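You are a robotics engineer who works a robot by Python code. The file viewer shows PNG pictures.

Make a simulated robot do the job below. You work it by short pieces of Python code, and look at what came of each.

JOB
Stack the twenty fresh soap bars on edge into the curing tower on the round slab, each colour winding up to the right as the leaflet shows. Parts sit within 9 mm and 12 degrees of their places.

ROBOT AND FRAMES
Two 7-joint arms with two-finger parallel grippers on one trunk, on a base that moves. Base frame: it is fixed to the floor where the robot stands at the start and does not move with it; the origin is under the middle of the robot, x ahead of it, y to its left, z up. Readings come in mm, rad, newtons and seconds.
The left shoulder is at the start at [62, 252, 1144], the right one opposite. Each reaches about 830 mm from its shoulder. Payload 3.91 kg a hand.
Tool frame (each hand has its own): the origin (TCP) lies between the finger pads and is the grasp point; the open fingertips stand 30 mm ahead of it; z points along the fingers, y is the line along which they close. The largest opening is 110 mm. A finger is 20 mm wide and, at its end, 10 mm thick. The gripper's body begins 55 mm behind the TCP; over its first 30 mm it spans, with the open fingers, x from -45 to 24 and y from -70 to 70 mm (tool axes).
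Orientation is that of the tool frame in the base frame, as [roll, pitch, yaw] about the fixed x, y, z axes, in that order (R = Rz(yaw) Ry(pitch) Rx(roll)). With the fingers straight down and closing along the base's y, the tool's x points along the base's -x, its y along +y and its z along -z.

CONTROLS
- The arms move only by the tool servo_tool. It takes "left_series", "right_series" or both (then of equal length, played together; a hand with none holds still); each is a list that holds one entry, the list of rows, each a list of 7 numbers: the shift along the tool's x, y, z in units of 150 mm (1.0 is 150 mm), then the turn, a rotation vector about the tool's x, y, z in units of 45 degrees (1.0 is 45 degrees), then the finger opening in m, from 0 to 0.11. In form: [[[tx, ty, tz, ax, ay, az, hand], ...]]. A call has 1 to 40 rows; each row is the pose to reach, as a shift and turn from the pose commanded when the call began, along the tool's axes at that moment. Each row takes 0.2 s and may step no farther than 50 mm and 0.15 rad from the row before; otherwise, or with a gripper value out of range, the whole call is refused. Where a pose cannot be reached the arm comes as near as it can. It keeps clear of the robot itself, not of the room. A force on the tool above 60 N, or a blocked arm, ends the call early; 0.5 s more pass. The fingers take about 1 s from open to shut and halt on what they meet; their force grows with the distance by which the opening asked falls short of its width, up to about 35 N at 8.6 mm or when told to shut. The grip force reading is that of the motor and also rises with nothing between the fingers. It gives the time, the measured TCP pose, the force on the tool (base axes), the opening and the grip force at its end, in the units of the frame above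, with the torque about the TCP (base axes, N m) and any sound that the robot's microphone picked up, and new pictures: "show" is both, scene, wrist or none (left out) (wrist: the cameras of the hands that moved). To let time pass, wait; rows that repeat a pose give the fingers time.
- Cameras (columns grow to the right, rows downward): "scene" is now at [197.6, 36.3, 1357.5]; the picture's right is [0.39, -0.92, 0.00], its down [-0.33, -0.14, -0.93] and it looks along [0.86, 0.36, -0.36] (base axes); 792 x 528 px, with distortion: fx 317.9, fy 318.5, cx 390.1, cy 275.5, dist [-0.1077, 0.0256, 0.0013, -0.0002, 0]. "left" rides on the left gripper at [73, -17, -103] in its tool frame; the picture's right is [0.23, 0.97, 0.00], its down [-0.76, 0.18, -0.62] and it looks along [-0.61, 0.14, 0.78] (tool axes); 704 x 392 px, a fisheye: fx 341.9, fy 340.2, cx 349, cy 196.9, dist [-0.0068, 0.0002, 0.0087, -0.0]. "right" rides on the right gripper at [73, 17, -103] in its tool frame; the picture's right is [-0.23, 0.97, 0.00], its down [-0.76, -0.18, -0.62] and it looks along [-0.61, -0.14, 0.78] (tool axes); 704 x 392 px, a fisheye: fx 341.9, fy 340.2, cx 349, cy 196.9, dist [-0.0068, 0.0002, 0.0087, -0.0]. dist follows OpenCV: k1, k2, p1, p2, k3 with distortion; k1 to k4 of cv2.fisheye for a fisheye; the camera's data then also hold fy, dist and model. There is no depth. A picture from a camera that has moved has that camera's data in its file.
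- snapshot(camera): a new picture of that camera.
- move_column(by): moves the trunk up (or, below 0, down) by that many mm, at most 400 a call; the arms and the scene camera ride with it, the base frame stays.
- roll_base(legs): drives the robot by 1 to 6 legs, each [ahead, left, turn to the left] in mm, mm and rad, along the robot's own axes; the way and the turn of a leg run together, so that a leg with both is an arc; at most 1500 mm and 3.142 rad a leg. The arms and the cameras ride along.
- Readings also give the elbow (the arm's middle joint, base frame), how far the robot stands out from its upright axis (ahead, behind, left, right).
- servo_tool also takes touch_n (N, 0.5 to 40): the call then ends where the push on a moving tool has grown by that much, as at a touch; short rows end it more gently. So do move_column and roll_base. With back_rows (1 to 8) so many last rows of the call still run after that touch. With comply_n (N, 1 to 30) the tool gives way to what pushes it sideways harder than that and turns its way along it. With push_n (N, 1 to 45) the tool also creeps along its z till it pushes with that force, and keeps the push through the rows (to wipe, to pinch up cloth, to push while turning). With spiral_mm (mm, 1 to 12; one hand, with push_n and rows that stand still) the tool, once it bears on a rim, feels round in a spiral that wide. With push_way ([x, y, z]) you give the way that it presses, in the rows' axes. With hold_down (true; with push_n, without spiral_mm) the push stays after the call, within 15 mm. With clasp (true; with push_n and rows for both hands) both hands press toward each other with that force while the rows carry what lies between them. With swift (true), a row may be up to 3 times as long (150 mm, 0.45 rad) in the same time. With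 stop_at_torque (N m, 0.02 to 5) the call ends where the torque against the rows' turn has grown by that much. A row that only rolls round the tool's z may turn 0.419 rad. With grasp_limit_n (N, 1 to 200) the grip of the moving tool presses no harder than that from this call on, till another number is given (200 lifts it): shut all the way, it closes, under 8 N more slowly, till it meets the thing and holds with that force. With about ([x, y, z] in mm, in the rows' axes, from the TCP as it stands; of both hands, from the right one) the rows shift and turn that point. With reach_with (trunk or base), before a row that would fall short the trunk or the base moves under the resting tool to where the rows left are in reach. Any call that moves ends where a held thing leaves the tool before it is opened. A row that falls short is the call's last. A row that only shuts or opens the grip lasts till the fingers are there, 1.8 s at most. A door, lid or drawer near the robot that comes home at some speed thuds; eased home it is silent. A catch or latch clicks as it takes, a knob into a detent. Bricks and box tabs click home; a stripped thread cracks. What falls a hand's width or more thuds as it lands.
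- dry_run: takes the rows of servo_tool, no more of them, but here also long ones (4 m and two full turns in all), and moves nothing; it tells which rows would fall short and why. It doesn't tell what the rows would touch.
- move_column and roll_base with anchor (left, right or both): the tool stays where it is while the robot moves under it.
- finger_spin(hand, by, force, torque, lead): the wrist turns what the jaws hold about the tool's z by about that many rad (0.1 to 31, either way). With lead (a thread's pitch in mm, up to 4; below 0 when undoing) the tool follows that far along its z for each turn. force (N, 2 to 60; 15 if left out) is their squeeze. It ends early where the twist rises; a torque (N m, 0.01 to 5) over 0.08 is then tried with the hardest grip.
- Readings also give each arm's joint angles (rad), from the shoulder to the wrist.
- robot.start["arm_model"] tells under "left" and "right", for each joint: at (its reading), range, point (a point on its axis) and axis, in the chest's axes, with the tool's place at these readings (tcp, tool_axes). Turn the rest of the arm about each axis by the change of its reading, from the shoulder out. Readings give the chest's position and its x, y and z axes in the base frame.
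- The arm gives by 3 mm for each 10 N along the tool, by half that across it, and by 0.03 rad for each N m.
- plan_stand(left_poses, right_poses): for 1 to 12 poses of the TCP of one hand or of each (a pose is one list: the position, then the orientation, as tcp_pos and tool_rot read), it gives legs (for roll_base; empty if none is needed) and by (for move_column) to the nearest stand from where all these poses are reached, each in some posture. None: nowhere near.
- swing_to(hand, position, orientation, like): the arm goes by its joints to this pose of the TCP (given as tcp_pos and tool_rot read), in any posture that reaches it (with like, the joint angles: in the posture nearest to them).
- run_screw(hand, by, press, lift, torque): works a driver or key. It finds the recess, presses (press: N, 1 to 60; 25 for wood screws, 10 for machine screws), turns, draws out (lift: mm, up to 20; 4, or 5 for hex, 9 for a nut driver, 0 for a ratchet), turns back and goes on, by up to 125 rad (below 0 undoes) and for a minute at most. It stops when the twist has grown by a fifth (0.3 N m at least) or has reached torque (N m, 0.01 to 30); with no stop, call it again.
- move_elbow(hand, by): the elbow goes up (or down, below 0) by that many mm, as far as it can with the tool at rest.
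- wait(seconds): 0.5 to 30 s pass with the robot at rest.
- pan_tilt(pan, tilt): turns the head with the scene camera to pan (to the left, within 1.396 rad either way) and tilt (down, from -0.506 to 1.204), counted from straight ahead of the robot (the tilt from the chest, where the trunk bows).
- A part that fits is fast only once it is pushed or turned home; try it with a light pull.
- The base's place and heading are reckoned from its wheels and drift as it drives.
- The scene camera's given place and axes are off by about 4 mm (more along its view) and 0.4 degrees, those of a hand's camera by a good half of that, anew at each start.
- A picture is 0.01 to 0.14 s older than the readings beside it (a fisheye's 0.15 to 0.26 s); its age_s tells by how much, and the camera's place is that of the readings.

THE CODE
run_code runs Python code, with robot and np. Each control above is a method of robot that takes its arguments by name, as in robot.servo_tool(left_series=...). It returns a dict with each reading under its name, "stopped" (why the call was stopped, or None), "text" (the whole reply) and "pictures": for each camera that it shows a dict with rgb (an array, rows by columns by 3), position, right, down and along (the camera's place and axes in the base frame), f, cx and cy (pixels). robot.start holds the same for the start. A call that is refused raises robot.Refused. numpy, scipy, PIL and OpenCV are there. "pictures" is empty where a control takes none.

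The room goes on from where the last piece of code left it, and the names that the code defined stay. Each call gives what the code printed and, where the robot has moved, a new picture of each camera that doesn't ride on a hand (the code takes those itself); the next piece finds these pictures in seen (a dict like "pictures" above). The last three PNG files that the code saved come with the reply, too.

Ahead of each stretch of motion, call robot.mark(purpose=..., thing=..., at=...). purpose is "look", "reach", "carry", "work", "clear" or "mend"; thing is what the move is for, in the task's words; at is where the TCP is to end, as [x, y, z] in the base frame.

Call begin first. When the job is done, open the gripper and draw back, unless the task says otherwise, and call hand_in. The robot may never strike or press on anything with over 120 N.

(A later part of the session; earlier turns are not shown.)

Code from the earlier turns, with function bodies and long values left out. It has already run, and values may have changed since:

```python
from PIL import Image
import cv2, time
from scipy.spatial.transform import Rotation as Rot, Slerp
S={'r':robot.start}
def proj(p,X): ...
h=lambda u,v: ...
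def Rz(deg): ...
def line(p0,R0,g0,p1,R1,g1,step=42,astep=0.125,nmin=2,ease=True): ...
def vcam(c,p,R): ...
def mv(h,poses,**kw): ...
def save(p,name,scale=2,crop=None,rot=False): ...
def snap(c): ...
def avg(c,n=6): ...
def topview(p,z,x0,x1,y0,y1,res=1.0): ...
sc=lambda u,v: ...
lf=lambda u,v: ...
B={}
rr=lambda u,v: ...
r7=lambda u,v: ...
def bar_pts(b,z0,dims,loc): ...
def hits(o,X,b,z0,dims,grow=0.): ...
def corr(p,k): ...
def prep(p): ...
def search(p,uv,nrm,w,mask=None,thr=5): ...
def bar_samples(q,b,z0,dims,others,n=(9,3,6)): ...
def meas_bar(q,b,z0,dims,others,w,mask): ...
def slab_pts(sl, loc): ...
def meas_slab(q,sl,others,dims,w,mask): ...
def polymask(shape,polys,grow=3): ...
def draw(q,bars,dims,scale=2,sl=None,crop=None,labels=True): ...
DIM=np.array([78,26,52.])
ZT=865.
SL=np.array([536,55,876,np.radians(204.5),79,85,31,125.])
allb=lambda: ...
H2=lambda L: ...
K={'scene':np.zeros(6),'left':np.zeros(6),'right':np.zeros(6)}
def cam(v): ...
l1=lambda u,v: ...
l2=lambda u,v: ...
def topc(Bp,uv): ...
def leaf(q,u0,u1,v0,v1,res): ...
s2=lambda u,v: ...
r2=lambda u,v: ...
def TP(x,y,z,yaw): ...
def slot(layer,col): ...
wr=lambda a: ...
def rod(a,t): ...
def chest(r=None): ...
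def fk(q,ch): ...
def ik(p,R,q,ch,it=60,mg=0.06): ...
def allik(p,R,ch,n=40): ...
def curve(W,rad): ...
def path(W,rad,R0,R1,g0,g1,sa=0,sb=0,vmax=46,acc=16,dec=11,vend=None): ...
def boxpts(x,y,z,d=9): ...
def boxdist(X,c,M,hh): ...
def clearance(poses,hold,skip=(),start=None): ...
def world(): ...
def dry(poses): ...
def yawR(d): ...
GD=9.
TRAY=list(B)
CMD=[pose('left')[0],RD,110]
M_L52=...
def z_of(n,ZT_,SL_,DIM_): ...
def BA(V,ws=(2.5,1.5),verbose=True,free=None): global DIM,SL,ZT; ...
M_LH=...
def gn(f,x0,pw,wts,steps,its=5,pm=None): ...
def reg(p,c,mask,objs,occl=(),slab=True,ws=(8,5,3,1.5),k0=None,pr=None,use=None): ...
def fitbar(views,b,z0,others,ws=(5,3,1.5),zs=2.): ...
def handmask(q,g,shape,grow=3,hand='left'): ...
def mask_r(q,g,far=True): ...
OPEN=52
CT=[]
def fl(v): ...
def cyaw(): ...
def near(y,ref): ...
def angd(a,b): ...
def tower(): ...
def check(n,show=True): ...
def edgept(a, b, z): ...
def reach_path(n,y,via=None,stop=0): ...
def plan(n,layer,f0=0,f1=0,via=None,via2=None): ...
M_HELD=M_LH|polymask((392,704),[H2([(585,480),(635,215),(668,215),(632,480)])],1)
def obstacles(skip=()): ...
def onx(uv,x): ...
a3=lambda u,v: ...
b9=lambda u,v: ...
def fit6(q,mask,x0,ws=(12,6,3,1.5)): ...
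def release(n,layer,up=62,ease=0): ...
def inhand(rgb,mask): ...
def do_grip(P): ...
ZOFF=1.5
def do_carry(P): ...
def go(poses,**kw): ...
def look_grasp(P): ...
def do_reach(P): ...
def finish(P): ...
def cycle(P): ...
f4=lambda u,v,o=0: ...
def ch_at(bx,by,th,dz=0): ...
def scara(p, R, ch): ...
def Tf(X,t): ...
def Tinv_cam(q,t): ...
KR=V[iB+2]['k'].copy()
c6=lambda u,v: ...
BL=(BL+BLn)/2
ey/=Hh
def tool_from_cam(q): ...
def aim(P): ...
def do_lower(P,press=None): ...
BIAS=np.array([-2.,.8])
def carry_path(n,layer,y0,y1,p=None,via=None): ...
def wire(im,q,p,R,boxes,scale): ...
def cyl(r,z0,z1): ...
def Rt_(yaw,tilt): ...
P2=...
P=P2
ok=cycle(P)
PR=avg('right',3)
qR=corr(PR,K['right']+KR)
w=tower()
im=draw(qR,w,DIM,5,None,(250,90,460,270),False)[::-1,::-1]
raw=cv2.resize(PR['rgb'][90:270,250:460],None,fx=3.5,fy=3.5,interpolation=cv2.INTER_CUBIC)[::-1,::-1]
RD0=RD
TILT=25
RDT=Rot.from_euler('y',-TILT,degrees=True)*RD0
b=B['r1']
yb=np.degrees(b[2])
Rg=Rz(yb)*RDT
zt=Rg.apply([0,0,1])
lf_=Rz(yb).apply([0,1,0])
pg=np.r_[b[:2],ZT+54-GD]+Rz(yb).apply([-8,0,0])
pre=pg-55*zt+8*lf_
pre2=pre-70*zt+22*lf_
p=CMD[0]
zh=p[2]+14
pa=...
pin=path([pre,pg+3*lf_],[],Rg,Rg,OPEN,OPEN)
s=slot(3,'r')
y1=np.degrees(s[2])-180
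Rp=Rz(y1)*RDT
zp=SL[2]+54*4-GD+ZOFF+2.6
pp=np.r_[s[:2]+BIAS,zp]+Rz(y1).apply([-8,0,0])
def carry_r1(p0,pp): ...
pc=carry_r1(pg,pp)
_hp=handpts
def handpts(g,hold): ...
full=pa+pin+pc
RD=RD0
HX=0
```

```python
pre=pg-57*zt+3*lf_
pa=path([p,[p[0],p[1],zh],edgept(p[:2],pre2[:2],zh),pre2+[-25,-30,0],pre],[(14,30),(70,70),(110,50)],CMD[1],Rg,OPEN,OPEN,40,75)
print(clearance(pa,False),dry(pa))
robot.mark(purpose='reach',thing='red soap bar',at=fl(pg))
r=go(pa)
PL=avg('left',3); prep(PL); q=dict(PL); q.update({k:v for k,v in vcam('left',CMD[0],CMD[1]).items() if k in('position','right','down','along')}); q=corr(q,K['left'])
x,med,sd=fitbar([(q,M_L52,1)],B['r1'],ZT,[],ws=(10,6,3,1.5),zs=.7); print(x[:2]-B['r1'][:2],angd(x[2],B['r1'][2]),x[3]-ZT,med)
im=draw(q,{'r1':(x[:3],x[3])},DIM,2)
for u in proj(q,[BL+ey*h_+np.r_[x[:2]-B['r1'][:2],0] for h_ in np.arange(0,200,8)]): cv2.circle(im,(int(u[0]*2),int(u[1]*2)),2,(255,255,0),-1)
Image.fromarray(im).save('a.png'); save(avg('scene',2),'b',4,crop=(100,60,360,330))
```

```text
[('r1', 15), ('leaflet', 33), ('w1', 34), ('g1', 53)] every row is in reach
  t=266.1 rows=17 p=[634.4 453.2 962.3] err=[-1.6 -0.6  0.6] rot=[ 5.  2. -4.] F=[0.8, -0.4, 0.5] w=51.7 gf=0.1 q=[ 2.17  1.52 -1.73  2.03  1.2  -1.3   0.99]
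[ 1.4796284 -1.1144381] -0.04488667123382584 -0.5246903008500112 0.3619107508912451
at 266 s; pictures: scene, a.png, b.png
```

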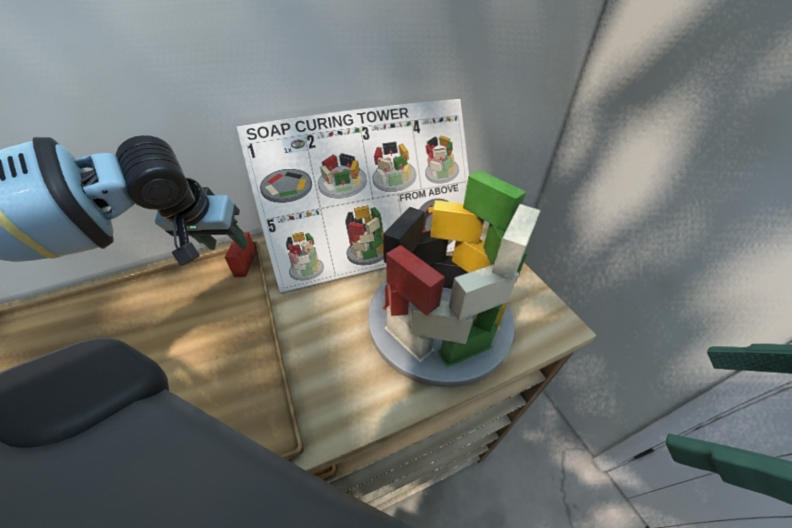

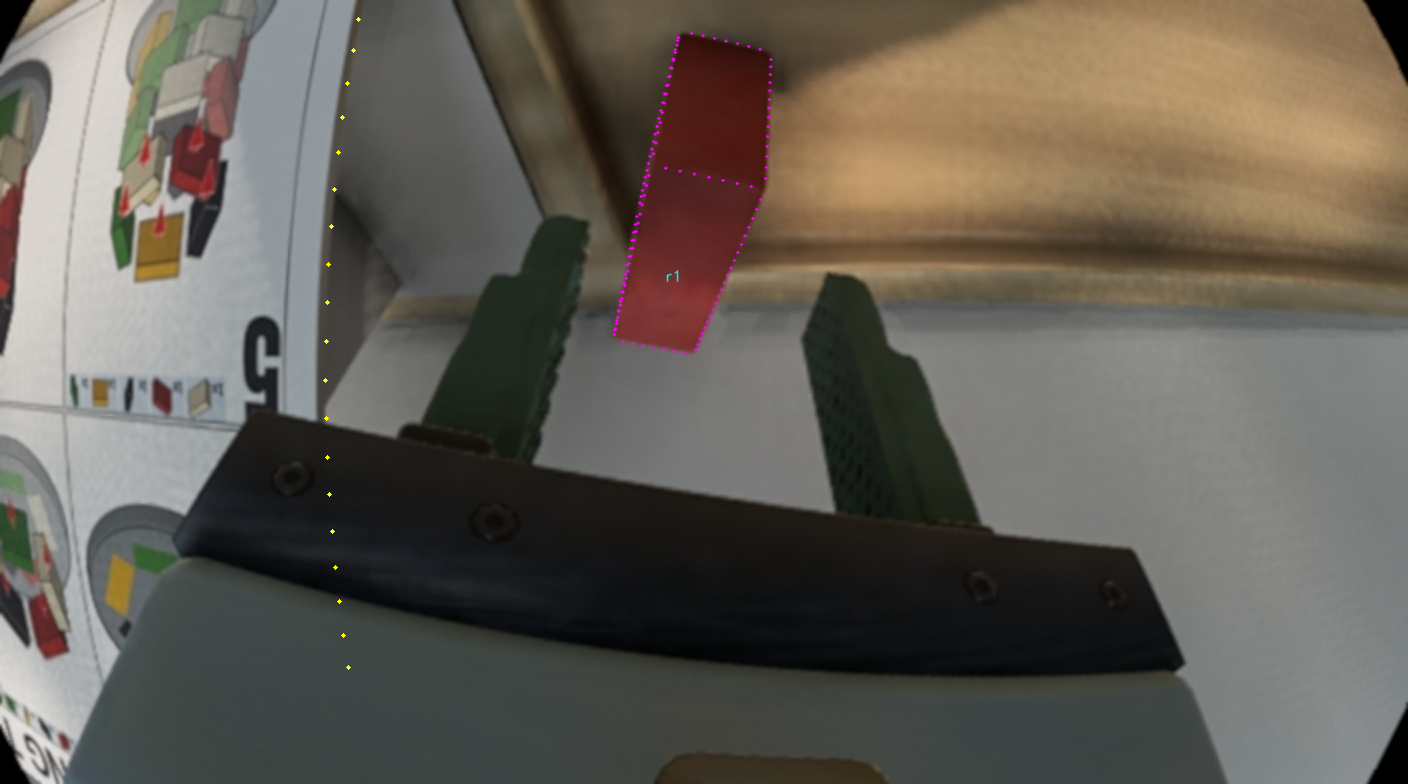

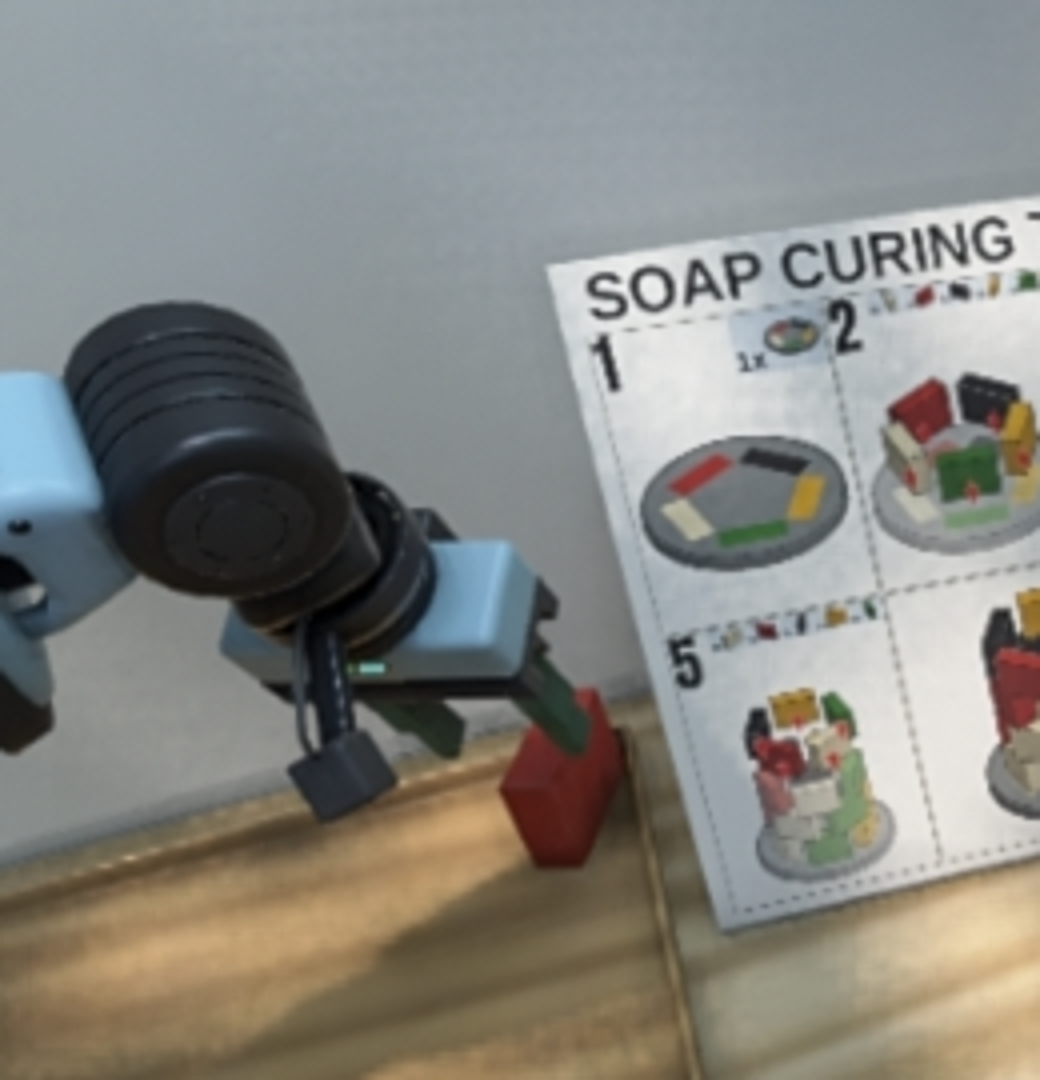

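```python
pg=np.r_[x[:2],ZT+54-GD+1.5]+Rz(yb).apply([-8,0,0])+1.0*lf_
pin=path([CMD[0],pg],[],Rg,Rg,OPEN,46,0,25)
r=go(pin,touch_n=4); assert not r['stopped']
PL=avg('left',3); prep(PL); q=dict(PL); q.update({k:v for k,v in vcam('left',CMD[0],CMD[1]).items() if k in('position','right','down','along')}); q=corr(q,K['left'])
x2,med,sd=fitbar([(q,M_L52,1)],x[:3],ZT,[],ws=(10,6,3,1.5),zs=.7); print(Rz(-yb).apply(np.r_[x2[:2]-CMD[0][:2],0]),angd(x2[2],B['r1'][2]),x2[3]-ZT,med)
imr=draw(q,{'r1':(x2[:3],x2[3])},DIM,1)
Image.fromarray(imr).resize((1408,784)).save('a.png'); save(avg('scene',2),'b',4,crop=(100,60,360,330))
```

```text
t=268.7 rows=5 p=[660.5 451.1 912. ] err=[-1.2 -0.4  0.4] rot=[ 5.  3. -4.] F=[0.4, 0.6, -0.1] w=46.0 gf=0.1 q=[ 2.07  1.44 -1.8   1.91  1.14 -1.15  1.01]
[ 6.91801315 -0.62287586  0.        ] -0.12815627503404414 -0.988063188874321 0.17154727512707463
at 269 s; pictures: scene, a.png, b.png
```

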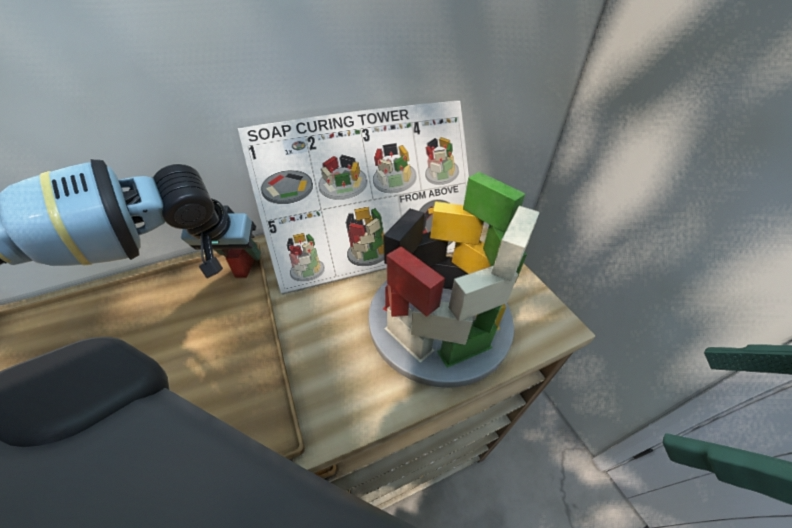

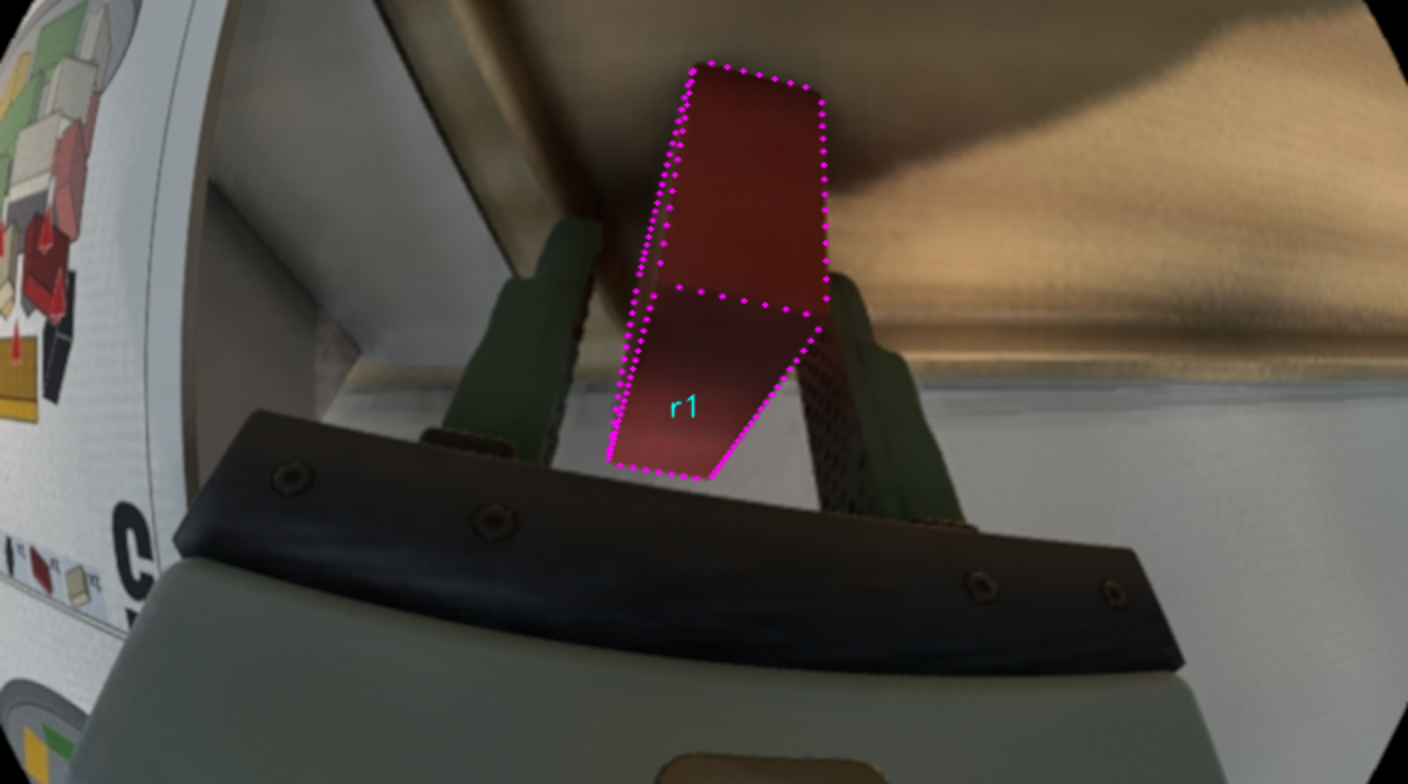

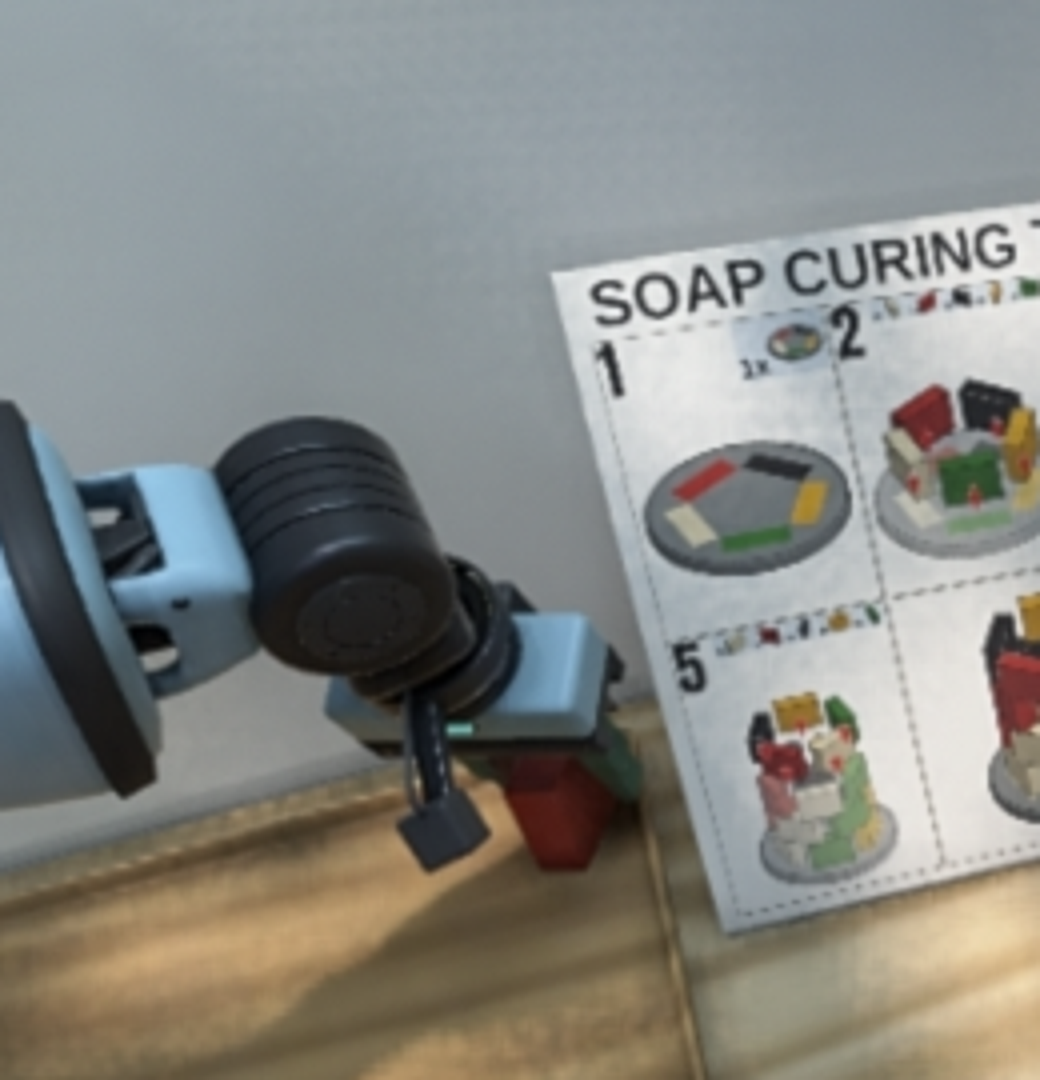

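```python
r=go([(CMD[0],CMD[1],0)],grasp_limit_n=18); assert not r['stopped'] and 23<r['left_grip_width']<28
TRAY.remove('r1'); RD=RDT; HX=7
pp=np.r_[s[:2]+BIAS,zp+2.5]+Rz(y1).apply([-7,0,0]); pc=carry_r1(CMD[0],pp)
print(clearance(pc,True,start=(CMD[0],Rg,0)),dry(pc))
robot.mark(purpose='carry',thing='red soap bar',at=fl(pp))
r=go(pc); assert not r['stopped'] and 23<r['left_grip_width']<28
def inhand(rgb,mask):
    q=vcam('left',[0,0,0],RD); q['rgb']=rgb; prep(q); q=corr(q,K['left'])
    x,med,sd=fit6(q,mask,np.array([HX,0,0,GD-54-1])); return x,med
def aim(P):
    n,layer=P['n'],P['layer']; s=slot(layer,n[0])
    PL=avg('left',3); prep(PL); w=world(); h,hm=inhand(PL['rgb'],M_LH); P['h']=h
    P['slip']=float(np.clip(9.3-(h[3]+54),-4,8))
    def heldpose(q):
        p,R=tool_from_cam(q); U=R*RD.inv(); c=p+U.apply([h[0],0.4,h[3]+27]); d=U.apply([1,0,0]); return np.r_[c[:2],np.arctan2(d[1],d[0])],c[2]-27
    k,med,cnt=reg(PL,'left',M_LH,w,[heldpose(corr(PL,K['left']))]); qL=corr(PL,K['left']+k); held=heldpose(qL)
    x,m2,sd=fitbar([(qL,M_HELD,1)],*held,[],ws=(3,1.5),zs=1.)
    P['off']=(x[:2]+held[0][:2])/2-s[:2]; P['oy']=angd(held[0][2],s[2]); zb=SL[2]+DIM[2]*layer; P['gap']=x[3]-zb
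    print(f'  in hand: x {h[0]:.1f} top {h[3]+54:.1f} pitch {np.degrees(h[4]):.1f} | held: off {P["off"].round(1)} (fit differs {(x[:2]-held[0][:2]).round(1)}) yaw {P["oy"]:.1f} gap {x[3]-zb:.1f} (fit {m2:.2f}, reg {med:.2f}/{cnt})')
    t=tower(); t[n]=(x[:3],x[3]); Image.fromarray(np.hstack([P['im'],draw(qL,t,DIM,1,None)])).save('aim_'+n+'.png')
    return np.abs(P['off']).max()<5.5 and abs(P['oy'])<3.5 and med<.6 and cnt>25
P=dict(n='r1',layer=3,y0=yb,y1=y1,im=imr); print(aim(P))
save(avg('right',2),'b',4,crop=(250,90,460,290),rot=True)
```

```text
t=270.1 rows=1 p=[660.5 451.4 911.8] err=[-1.2 -0.1  0.2] rot=[ 5.  3. -4.] F=[0.7, -0.8, 0.2] w=25.7 gf=16.4 q=[ 2.07  1.44 -1.8   1.91  1.14 -1.15  1.01]
[('leaflet', 12), ('w1', 14), ('r2', 20), ('w2', 20)] every row is in reach
  t=275.4 rows=24 p=[ 461.3   80.8 1107.6] err=[ 0.1 -0.7  0.2] rot=[4. 1. 3.] F=[-0.5, 0.7, -1.8] w=25.7 gf=16.1 q=[ 2.36  0.7  -1.52  1.96  1.93 -1.28 -0.08]
  in hand: x 6.0 top 7.3 pitch -0.2 | held: off [0.1 0.1] (fit differs [-1.  -0.2]) yaw 0.2 gap 17.5 (fit 0.30, reg 0.40/237)
True
at 275 s; pictures: scene, aim_r1.png, b.png
```

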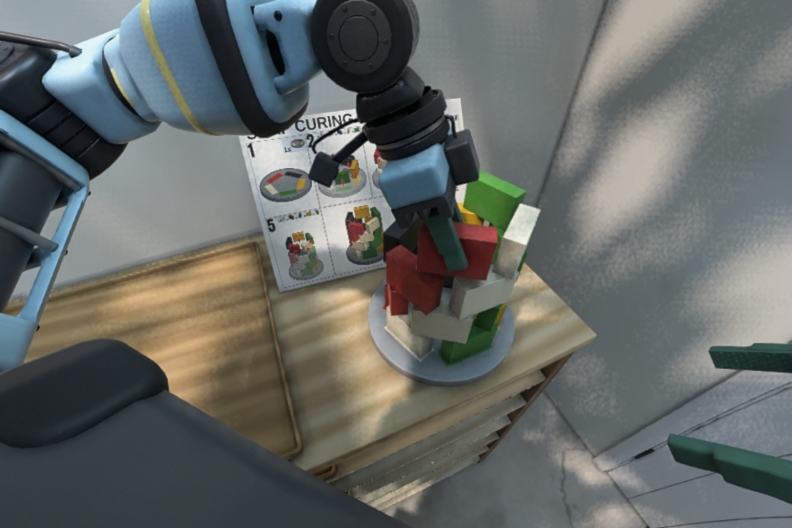

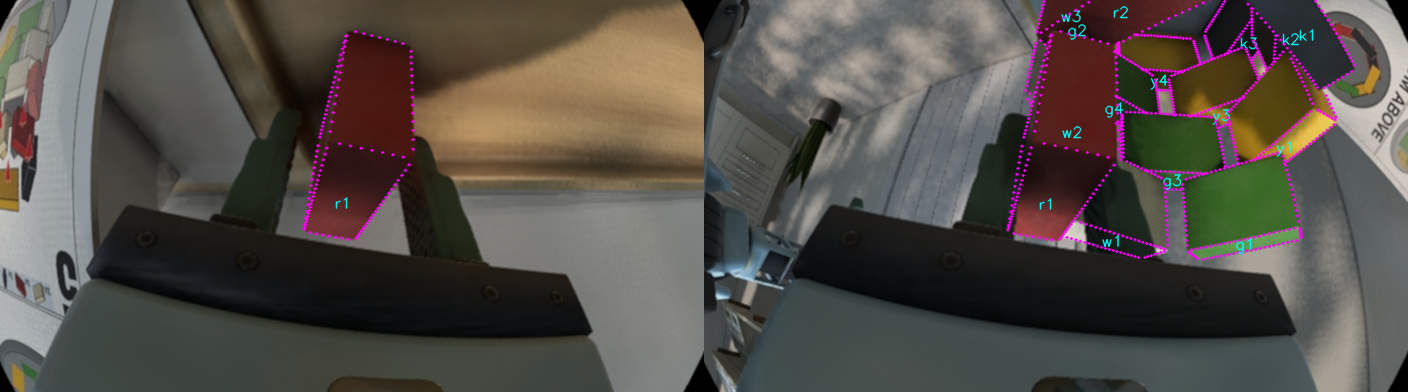

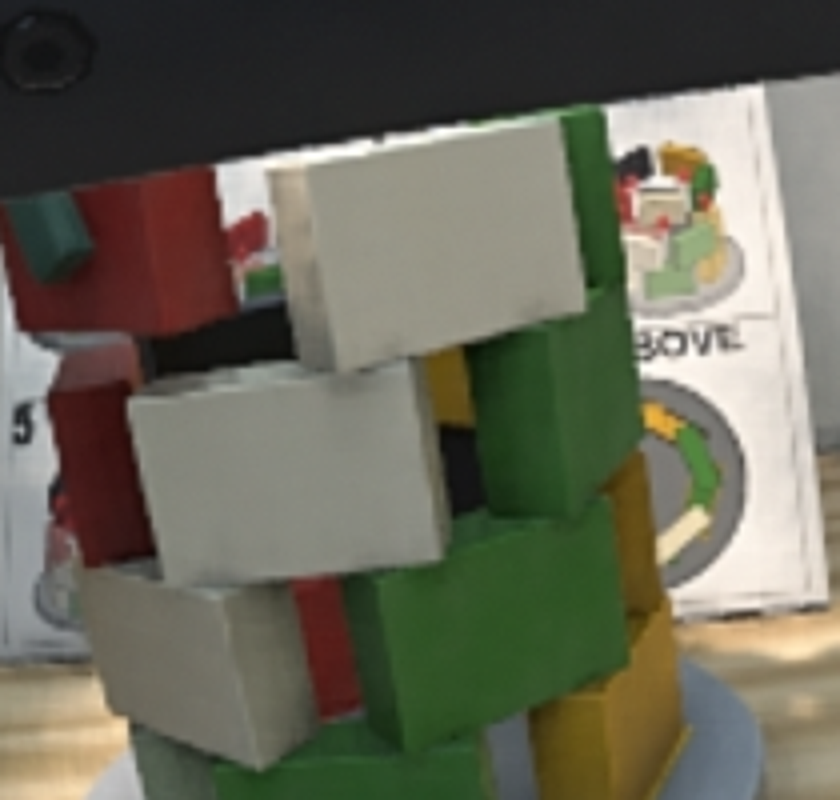

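```python
def do_lower(P,press=None):
    layer=P['layer']; z0=SL[2]+54*(layer+1)-GD+ZOFF+max(0,layer-1)*1.3; zc=z0+1.1*P['slip']; p0=CMD[0].copy(); xy=p0[:2]-P['off']*.85; R=yawR(P['y1'])
    z1=min(max(zc,z0)+3,p0[2]-2); zs=list(np.linspace(p0[2],z1,3)[1:])+list(np.arange(z1-1.5,min(zc,z0)-8,-1.5))
    if np.linalg.norm(P['off'])>3: zs=[p0[2]-(p0[2]-z1)*.15]+zs
    ps=[(np.r_[p0[:2]+(xy-p0[:2])*min(1,(i+1)/2),z],R,0) for i,z in enumerate(zs)]
    r=go(ps,touch_n=3); z=r['left_tcp_pos'][2]; print(f'  touch at {z-zc:+.1f} from the expected height')
    if not r['stopped']: return False
    CMD[0]=np.r_[xy,z]; CT.append((layer,z-zc,P['slip']))
    return min(zc,z0)-4.5<z<max(zc,z0)+4.5
assert do_lower(P); release('r1',3); check('r1')
RD=RD0; HX=0
P=plan('k4',3,f0=180); P2=plan('y2',3,f0=180,f1=-180)
```

```text
t=277.4 rows=10 p=[ 462.2   81.  1091.7] err=[ 1.1 -0.4  7.6] rot=[ 3. -1.  4.] F=[0.1, 0.6, 1.0] w=25.7 gf=16.5 q=[ 2.33  0.7  -1.53  1.98  1.9  -1.26 -0.07]
  STOPPED: stopped in row 7 (left hand): the force on the tool changed by as much as was asked; the c
  touch at -1.4 from the expected height
  t=279.3 rows=6 p=[ 459.9   80.8 1155.7] err=[-1.2 -0.6  2. ] rot=[4. 1. 3.] F=[0.8, -0.8, 1.0] w=52.1 gf=0.1 q=[ 2.4   0.67 -1.44  1.89  2.   -1.38 -0.08]
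  placed r1 layer 4: off [-0.4  1.1] yaw 0.3 dz 0.8 (fit 0.25, reg 0.38/245, k [-0.23 -0.02 -0.11] [ 1.5 -1.2  0.6])
k4 yaw -100->27->7 26 27 reach [('k4', 13), ('r1', 27), ('w1', 48), ('r2', 82)] carry [('r1', 11), ('r2', 17), ('k1', 17), ('w2', 58)] | every row is in reach
y2 yaw -100->49->-65 28 29 reach [('y2', 13), ('r1', 27), ('wall', 45), ('w1', 48)] carry [('g1', 12), ('k1', 17), ('y1', 17), ('wall', 45)] | left hand would fall short: row 26, 27, 28, 29 (row 26: joint 2 at its end (1 is at the shoulder); short by 43.0 mm and 0.052 rad; another posture of the arm reaches the last pose; with reach_with the robot looks for a place from which the rows are in reach)
at 279 s; pictures: scene, chk_r1.png
```

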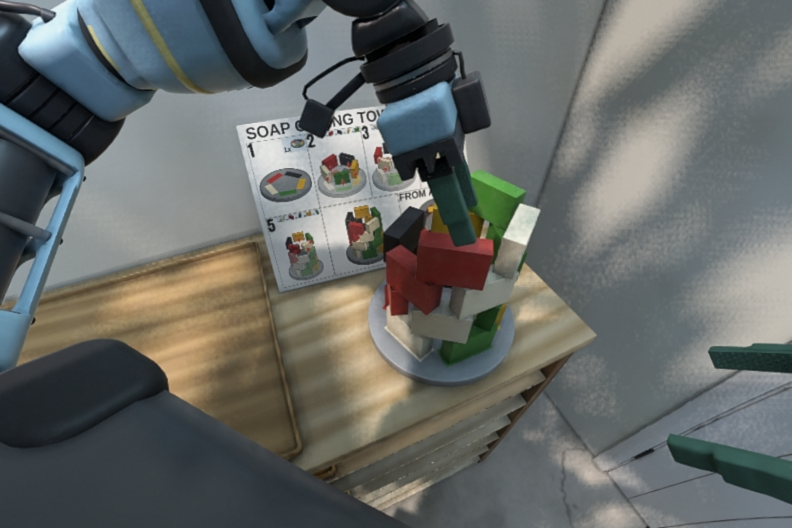

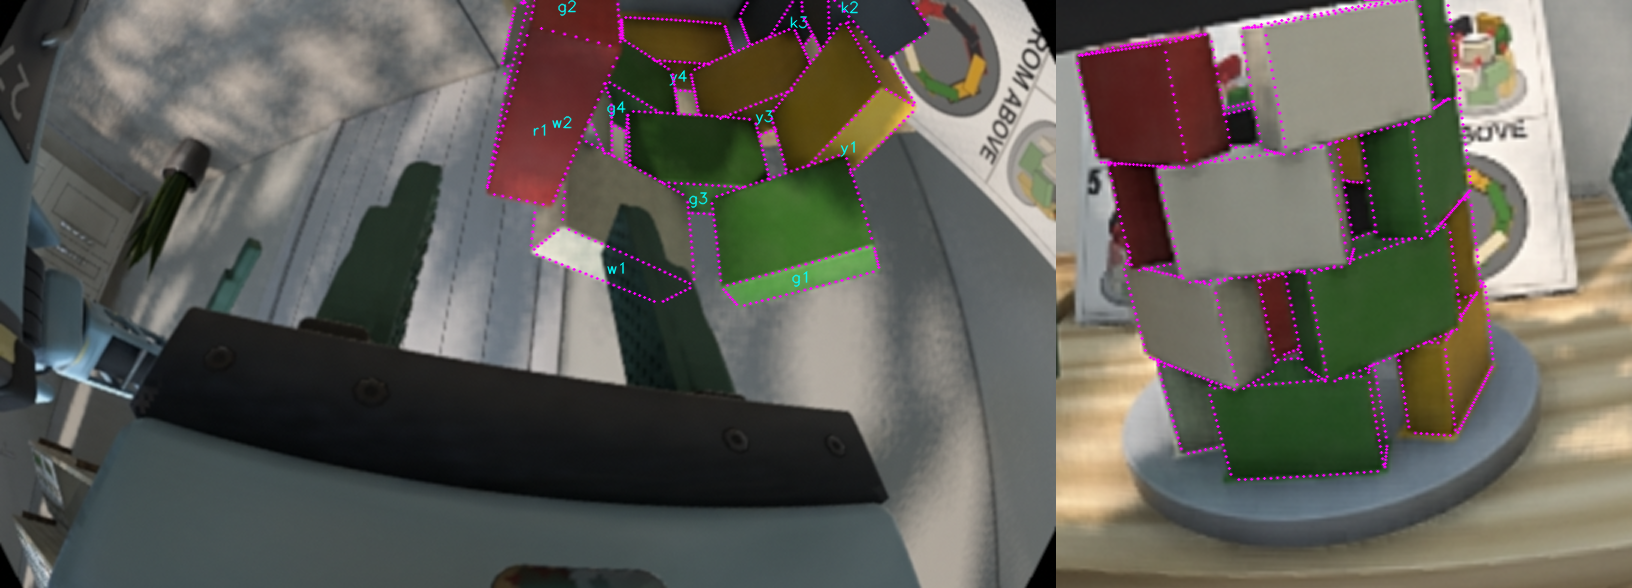

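```python
ok=cycle(P); print(ok)
if ok:
    for via in (None,[470,700,1050],[430,600,1080]):
        for f1 in (0,-180): P2=plan('y2',3,f1=f1,via2=via)
```

```text
t=284.9 rows=26 p=[285.9 878.3 911.2] err=[-0.7  0.3  1.1] rot=[ 3.  2. -5.] F=[-0.5, 0.1, -0.1] w=52.1 gf=0.0 q=[ 2.14  2.47 -1.65  1.52  1.48 -1.56 -0.08]
  bar in tool: x 0.8 y -5.2 yaw 0.0 dz -1.1 fit 0.44
  t=286.5 rows=2 p=[288.5 874.5 911.6] err=[-0.5  1.1  1.5] rot=[ 2. -1.  5.] F=[0.9, 0.2, -0.1] w=25.7 gf=16.7 q=[ 2.14  2.48 -1.65  1.54  1.48 -1.56 -0.06]
  in hand at grip: x 0.4 top 6.3 pitch 0.2
  t=292.7 rows=27 p=[ 526.6  133.3 1104.1] err=[-0.2 -2.2 -0.8] rot=[-3.  5. -1.] F=[0.4, -0.3, -1.3] w=25.6 gf=17.3 q=[-0.64  2.54  1.42  1.72  1.96 -1.63  1.61]
  in hand: x 0.9 top -1.3 pitch 0.5 | held: off [ 1.  -0.2] (fit differs [ 0.4 -0.6]) yaw 0.4 gap 6.8 (fit 0.16, reg 0.38/249)
  t=294.7 rows=15 p=[ 526.1  134.6 1098.4] err=[ 0.1 -1.1 15.2] rot=[-4.  3.  1.] F=[0.0, 0.4, -0.4] w=25.6 gf=16.9 q=[-0.67  2.53  1.43  1.73  1.94 -1.63  1.62]
  STOPPED: stopped in row 7 (left hand): the force on the tool changed by as much as was asked; the c
  touch at -1.3 from the expected height
  t=296.7 rows=6 p=[ 526.7  136.8 1162.2] err=[0.7 1.1 1.8] rot=[0. 1. 7.] F=[-0.4, -0.5, 0.2] w=51.7 gf=0.0 q=[-0.67  2.56  1.6   1.63  1.96 -1.81  1.62]
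  placed k4 layer 4: off [0.2 0.4] yaw 0.4 dz 0.6 (fit 0.41, reg 0.36/261, k [ 0.02  0.03 -0.22] [-1.4  1.5  0.7])
True
y2 yaw 7->49->115 24 28 reach [('y2', 13), ('k4', 35), ('wall', 45), ('r1', 50)] carry [('k4', 12), ('g1', 12), ('k1', 17), ('y1', 17)] | left hand would fall short: row 5, 23, 24, 25, 26 (row 5: joint 6 at its end (1 is at the shoulder); short by 30.0 mm and 0.035 rad; another posture of the arm reaches the last pose; with reach_with the robot looks for a place from which the rows are in reach)
y2 yaw 7->49->-65 24 29 reach [('y2', 13), ('k4', 35), ('wall', 45), ('r1', 50)] carry [('k4', 12), ('g1', 12), ('k1', 17), ('y1', 17)] | left hand would fall short: row 5, 24, 25, 26, 27 (row 5: joint 6 at its end (1 is at the shoulder); short by 30.0 mm and 0.035 rad; another posture of the arm reaches the last pose; with reach_with the robot looks for a place from which the rows are in reach)
y2 yaw 7->49->115 24 29 reach [('y2', 13), ('k4', 35), ('wall', 45), ('r1', 50)] carry [('k4', 12), ('g1', 12), ('k1', 17), ('y1', 17)] | left hand would fall short: row 5 (row 5: joint 6 at its end (1 is at the shoulder); short by 30.0 mm and 0.035 rad; another posture of the arm reaches the last pose; with reach_with the robot looks for a place from which the rows are in reach)
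y2 yaw 7->49->-65 24 29 reach [('y2', 13), ('k4', 35), ('wall', 45), ('r1', 50)] carry [('k4', 12), ('g1', 12), ('k1', 17), ('y1', 17)] | left hand would fall short: row 5 (row 5: joint 6 at its end (1 is at the shoulder); short by 30.0 mm and 0.035 rad; another posture of the arm reaches the last pose; with reach_with the robot looks for a place from which the rows are in reach)
y2 yaw 7->49->115 24 29 reach [('y2', 13), ('k4', 35), ('wall', 45), ('r1', 50)] carry [('k4', 12), ('g1', 12), ('k1', 17), ('y1', 17)] | left hand would fall short: row 5, 23, 24, 25, 26, 27 (row 5: joint 6 at its end (1 is at the shoulder); short by 30.0 mm and 0.035 rad; another posture of the arm reaches the last pose; with reach_with the robot looks for a place from which the rows are in reach)
y2 yaw 7->49->-65 24 29 reach [('y2', 13), ('k4', 35), ('wall', 45), ('r1', 50)] carry [('k4', 12), ('g1', 12), ('k1', 17), ('y1', 17)] | left hand would fall short: row 5, 24, 25, 26, 27 (row 5: joint 6 at its end (1 is at the shoulder); short by 30.0 mm and 0.035 rad; another posture of the arm reaches the last pose; with reach_with the robot looks for a place from which the rows are in reach)
at 297 s; pictures: scene, aim_k4.png, chk_k4.png
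```

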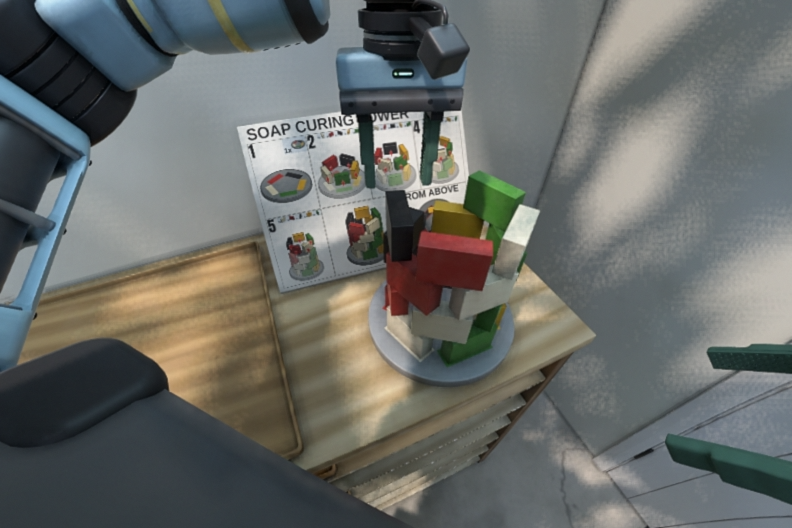

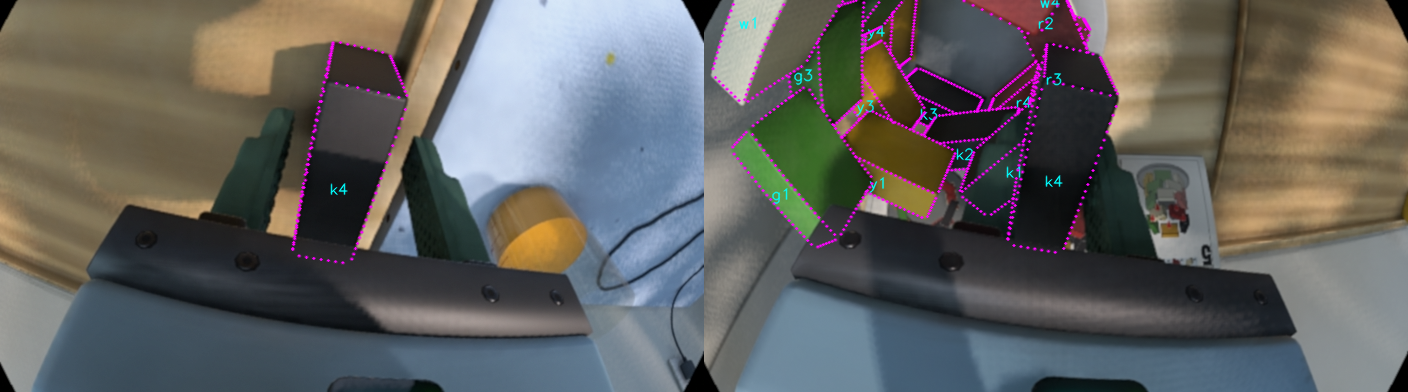

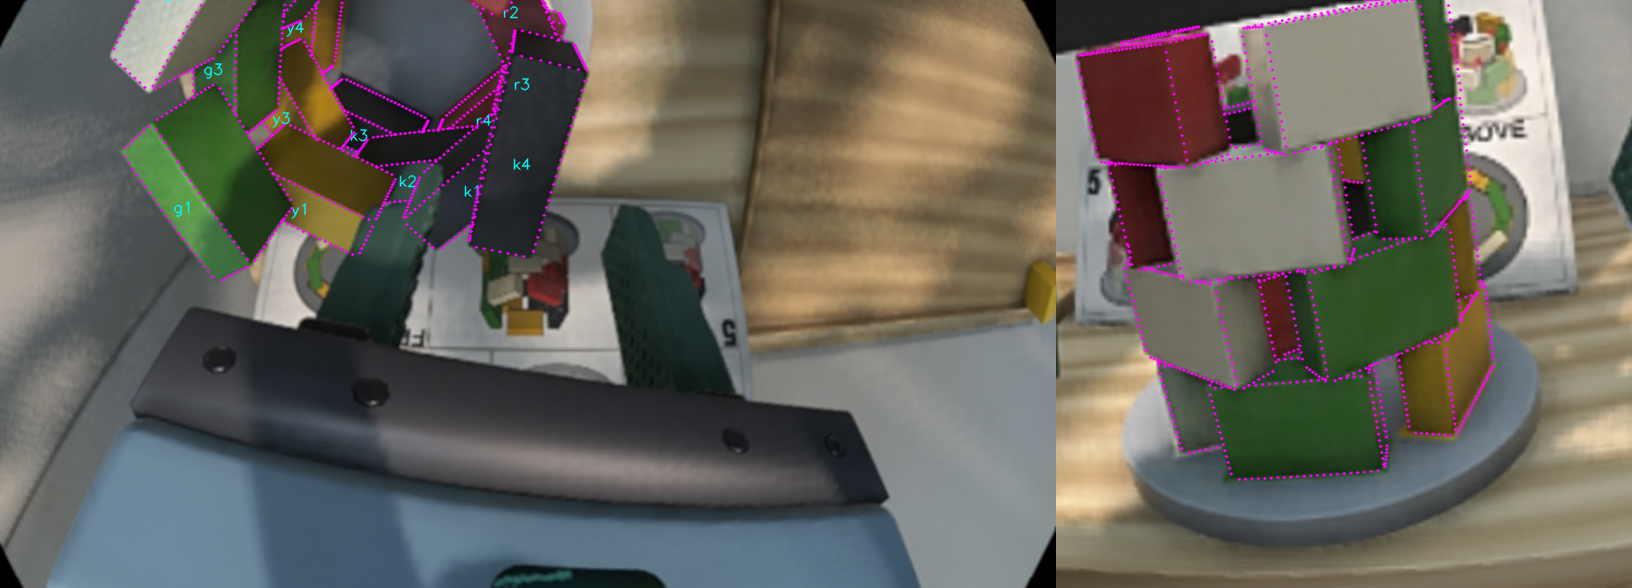

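```python
b=B['y2']; y0=np.degrees(b[2]); p=CMD[0]; zg=ZT+54-GD; cands={}
for nm,v1,v2 in [('a',[560,270,1165],[540,560,1040]),('b',[570,260,1160],[560,480,1060]),('c',[550,250,1160],[500,480,1010]),('d',[555,260,1160],None)]:
    W=[p,[p[0],p[1],p[2]+6],v1]+([v2] if v2 else [])+[[b[0],b[1],1000],[b[0],b[1],zg]]
    a=path(W,[(6,20),(60,70)]+([(100,100)] if v2 else [])+[(70,42)],CMD[1],yawR(y0),OPEN,OPEN,10,75); cands[nm]=a
    print(nm,len(a),clearance(a,False,start=tuple(CMD)),dry(a))
```

```text
a 24 [('y2', 13), ('k4', 35), ('wall', 45), ('r1', 50)] every row is in reach
b 24 [('y2', 13), ('k4', 35), ('wall', 45), ('r1', 50)] every row is in reach
c 24 [('y2', 13), ('k4', 35), ('wall', 45), ('r1', 50)] every row is in reach
d 24 [('y2', 13), ('k4', 35), ('wall', 45), ('r1', 50)] left hand would fall short: row 10 (row 10: joint 6 at its end (1 is at the shoulder); short by 10.0 mm and 0.017 rad; another posture of the arm reaches the last pose; with reach_with the robot looks for a place from which the rows are in reach)
at 297 s; pictures: scene
```

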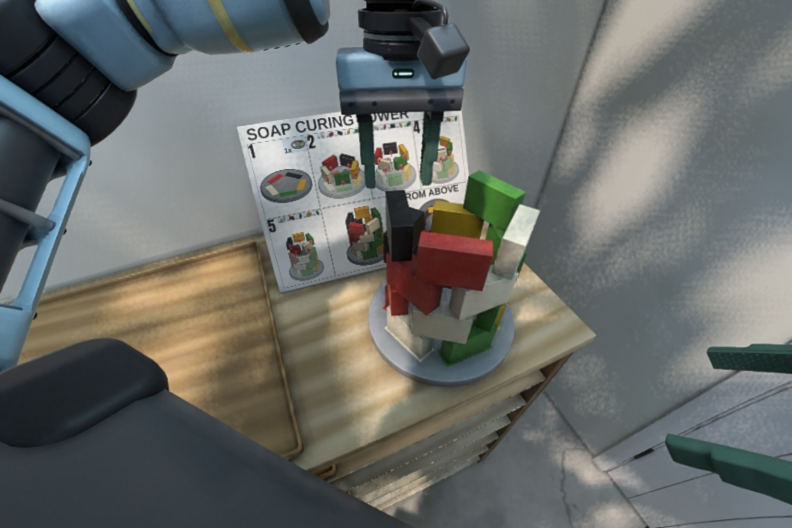

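```python
P=dict(n='y2',layer=3,y0=y0,y1=np.degrees(slot(3,'y')[2])-180,a=cands['a'],via2=None)
print(do_reach(P)); Image.fromarray(P['im']).resize((1408,784)).save('a.png'); print(S['r']['left_elbow'])
for via in (None,[470,700,1050],[500,650,1010],[540,560,1030],[450,650,1000],[560,500,1020]):
    for y1 in (P['y1'],P['y1']+180):
        c=carry_path('y2',3,P['y0'],y1,CMD[0],via); print(via,round(y1),len(c),dry(c)[:130])
```

```text
t=301.9 rows=24 p=[470.3 908.1 913.1] err=[ 0.  -1.2  3. ] rot=[ 5. -1.  2.] F=[-0.3, 0.1, 0.0] w=51.7 gf=0.0 q=[-0.68  1.23  1.31  0.91  1.37 -1.6   0.27]
  bar in tool: x 0.2 y -2.6 yaw -0.3 dz -1.0 fit 0.30
True
[230.5, 714.0, 1096.6]
None -65 29 left hand would fall short: row 17, 18, 19, 20, 21, 22, 23, 24, 25, 26, 27, 28, 29 (row 17: the arm would meet the robot's body; s
None 115 28 left hand would fall short: row 16, 17, 18, 19, 20, 21, 22, 23, 24, 25, 26, 27, 28 (row 16: the arm would meet the robot's body; s
[470, 700, 1050] -65 29 left hand would fall short: row 17, 18, 19, 20, 21, 22, 23, 24, 25, 26, 27, 28, 29 (row 17: the arm would meet the robot's body; s
[470, 700, 1050] 115 29 left hand would fall short: row 17, 18, 19, 20, 21, 22, 23, 24, 25, 26, 27, 28, 29 (row 17: the arm would meet the robot's body; s
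[500, 650, 1010] -65 29 left hand would fall short: row 24, 25, 26, 27, 28, 29 (row 24: joint 2 at its end (1 is at the shoulder); short by 39.0 mm and 0.
[500, 650, 1010] 115 29 left hand would fall short: row 23, 24, 25, 26, 27, 28, 29 (row 23: joint 2, 7 at its end (1 is at the shoulder); short by 40.0 mm
[540, 560, 1030] -65 29 left hand would fall short: row 23, 24, 25, 26, 27, 28, 29 (row 23: joint 2 at its end (1 is at the shoulder); short by 4.0 mm and
[540, 560, 1030] 115 29 left hand would fall short: row 23, 24, 25, 26, 27, 28, 29 (row 23: joint 2, 7 at its end (1 is at the shoulder); short by 38.0 mm
[450, 650, 1000] -65 29 left hand would fall short: row 24, 25, 26, 27, 28, 29 (row 24: joint 2 at its end (1 is at the shoulder); short by 37.0 mm and 0.
[450, 650, 1000] 115 29 left hand would fall short: row 23, 24, 25, 26, 27, 28, 29 (row 23: joint 2, 7 at its end (1 is at the shoulder); short by 43.0 mm
[560, 500, 1020] -65 29 left hand would fall short: row 23, 24, 25, 26, 27, 28, 29 (row 23: joint 2 at its end (1 is at the shoulder); short by 3.0 mm and
[560, 500, 1020] 115 29 left hand would fall short: row 23, 24, 25, 26, 27, 28, 29 (row 23: joint 2, 7 at its end (1 is at the shoulder); short by 34.0 mm
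at 302 s; pictures: scene, a.png
```

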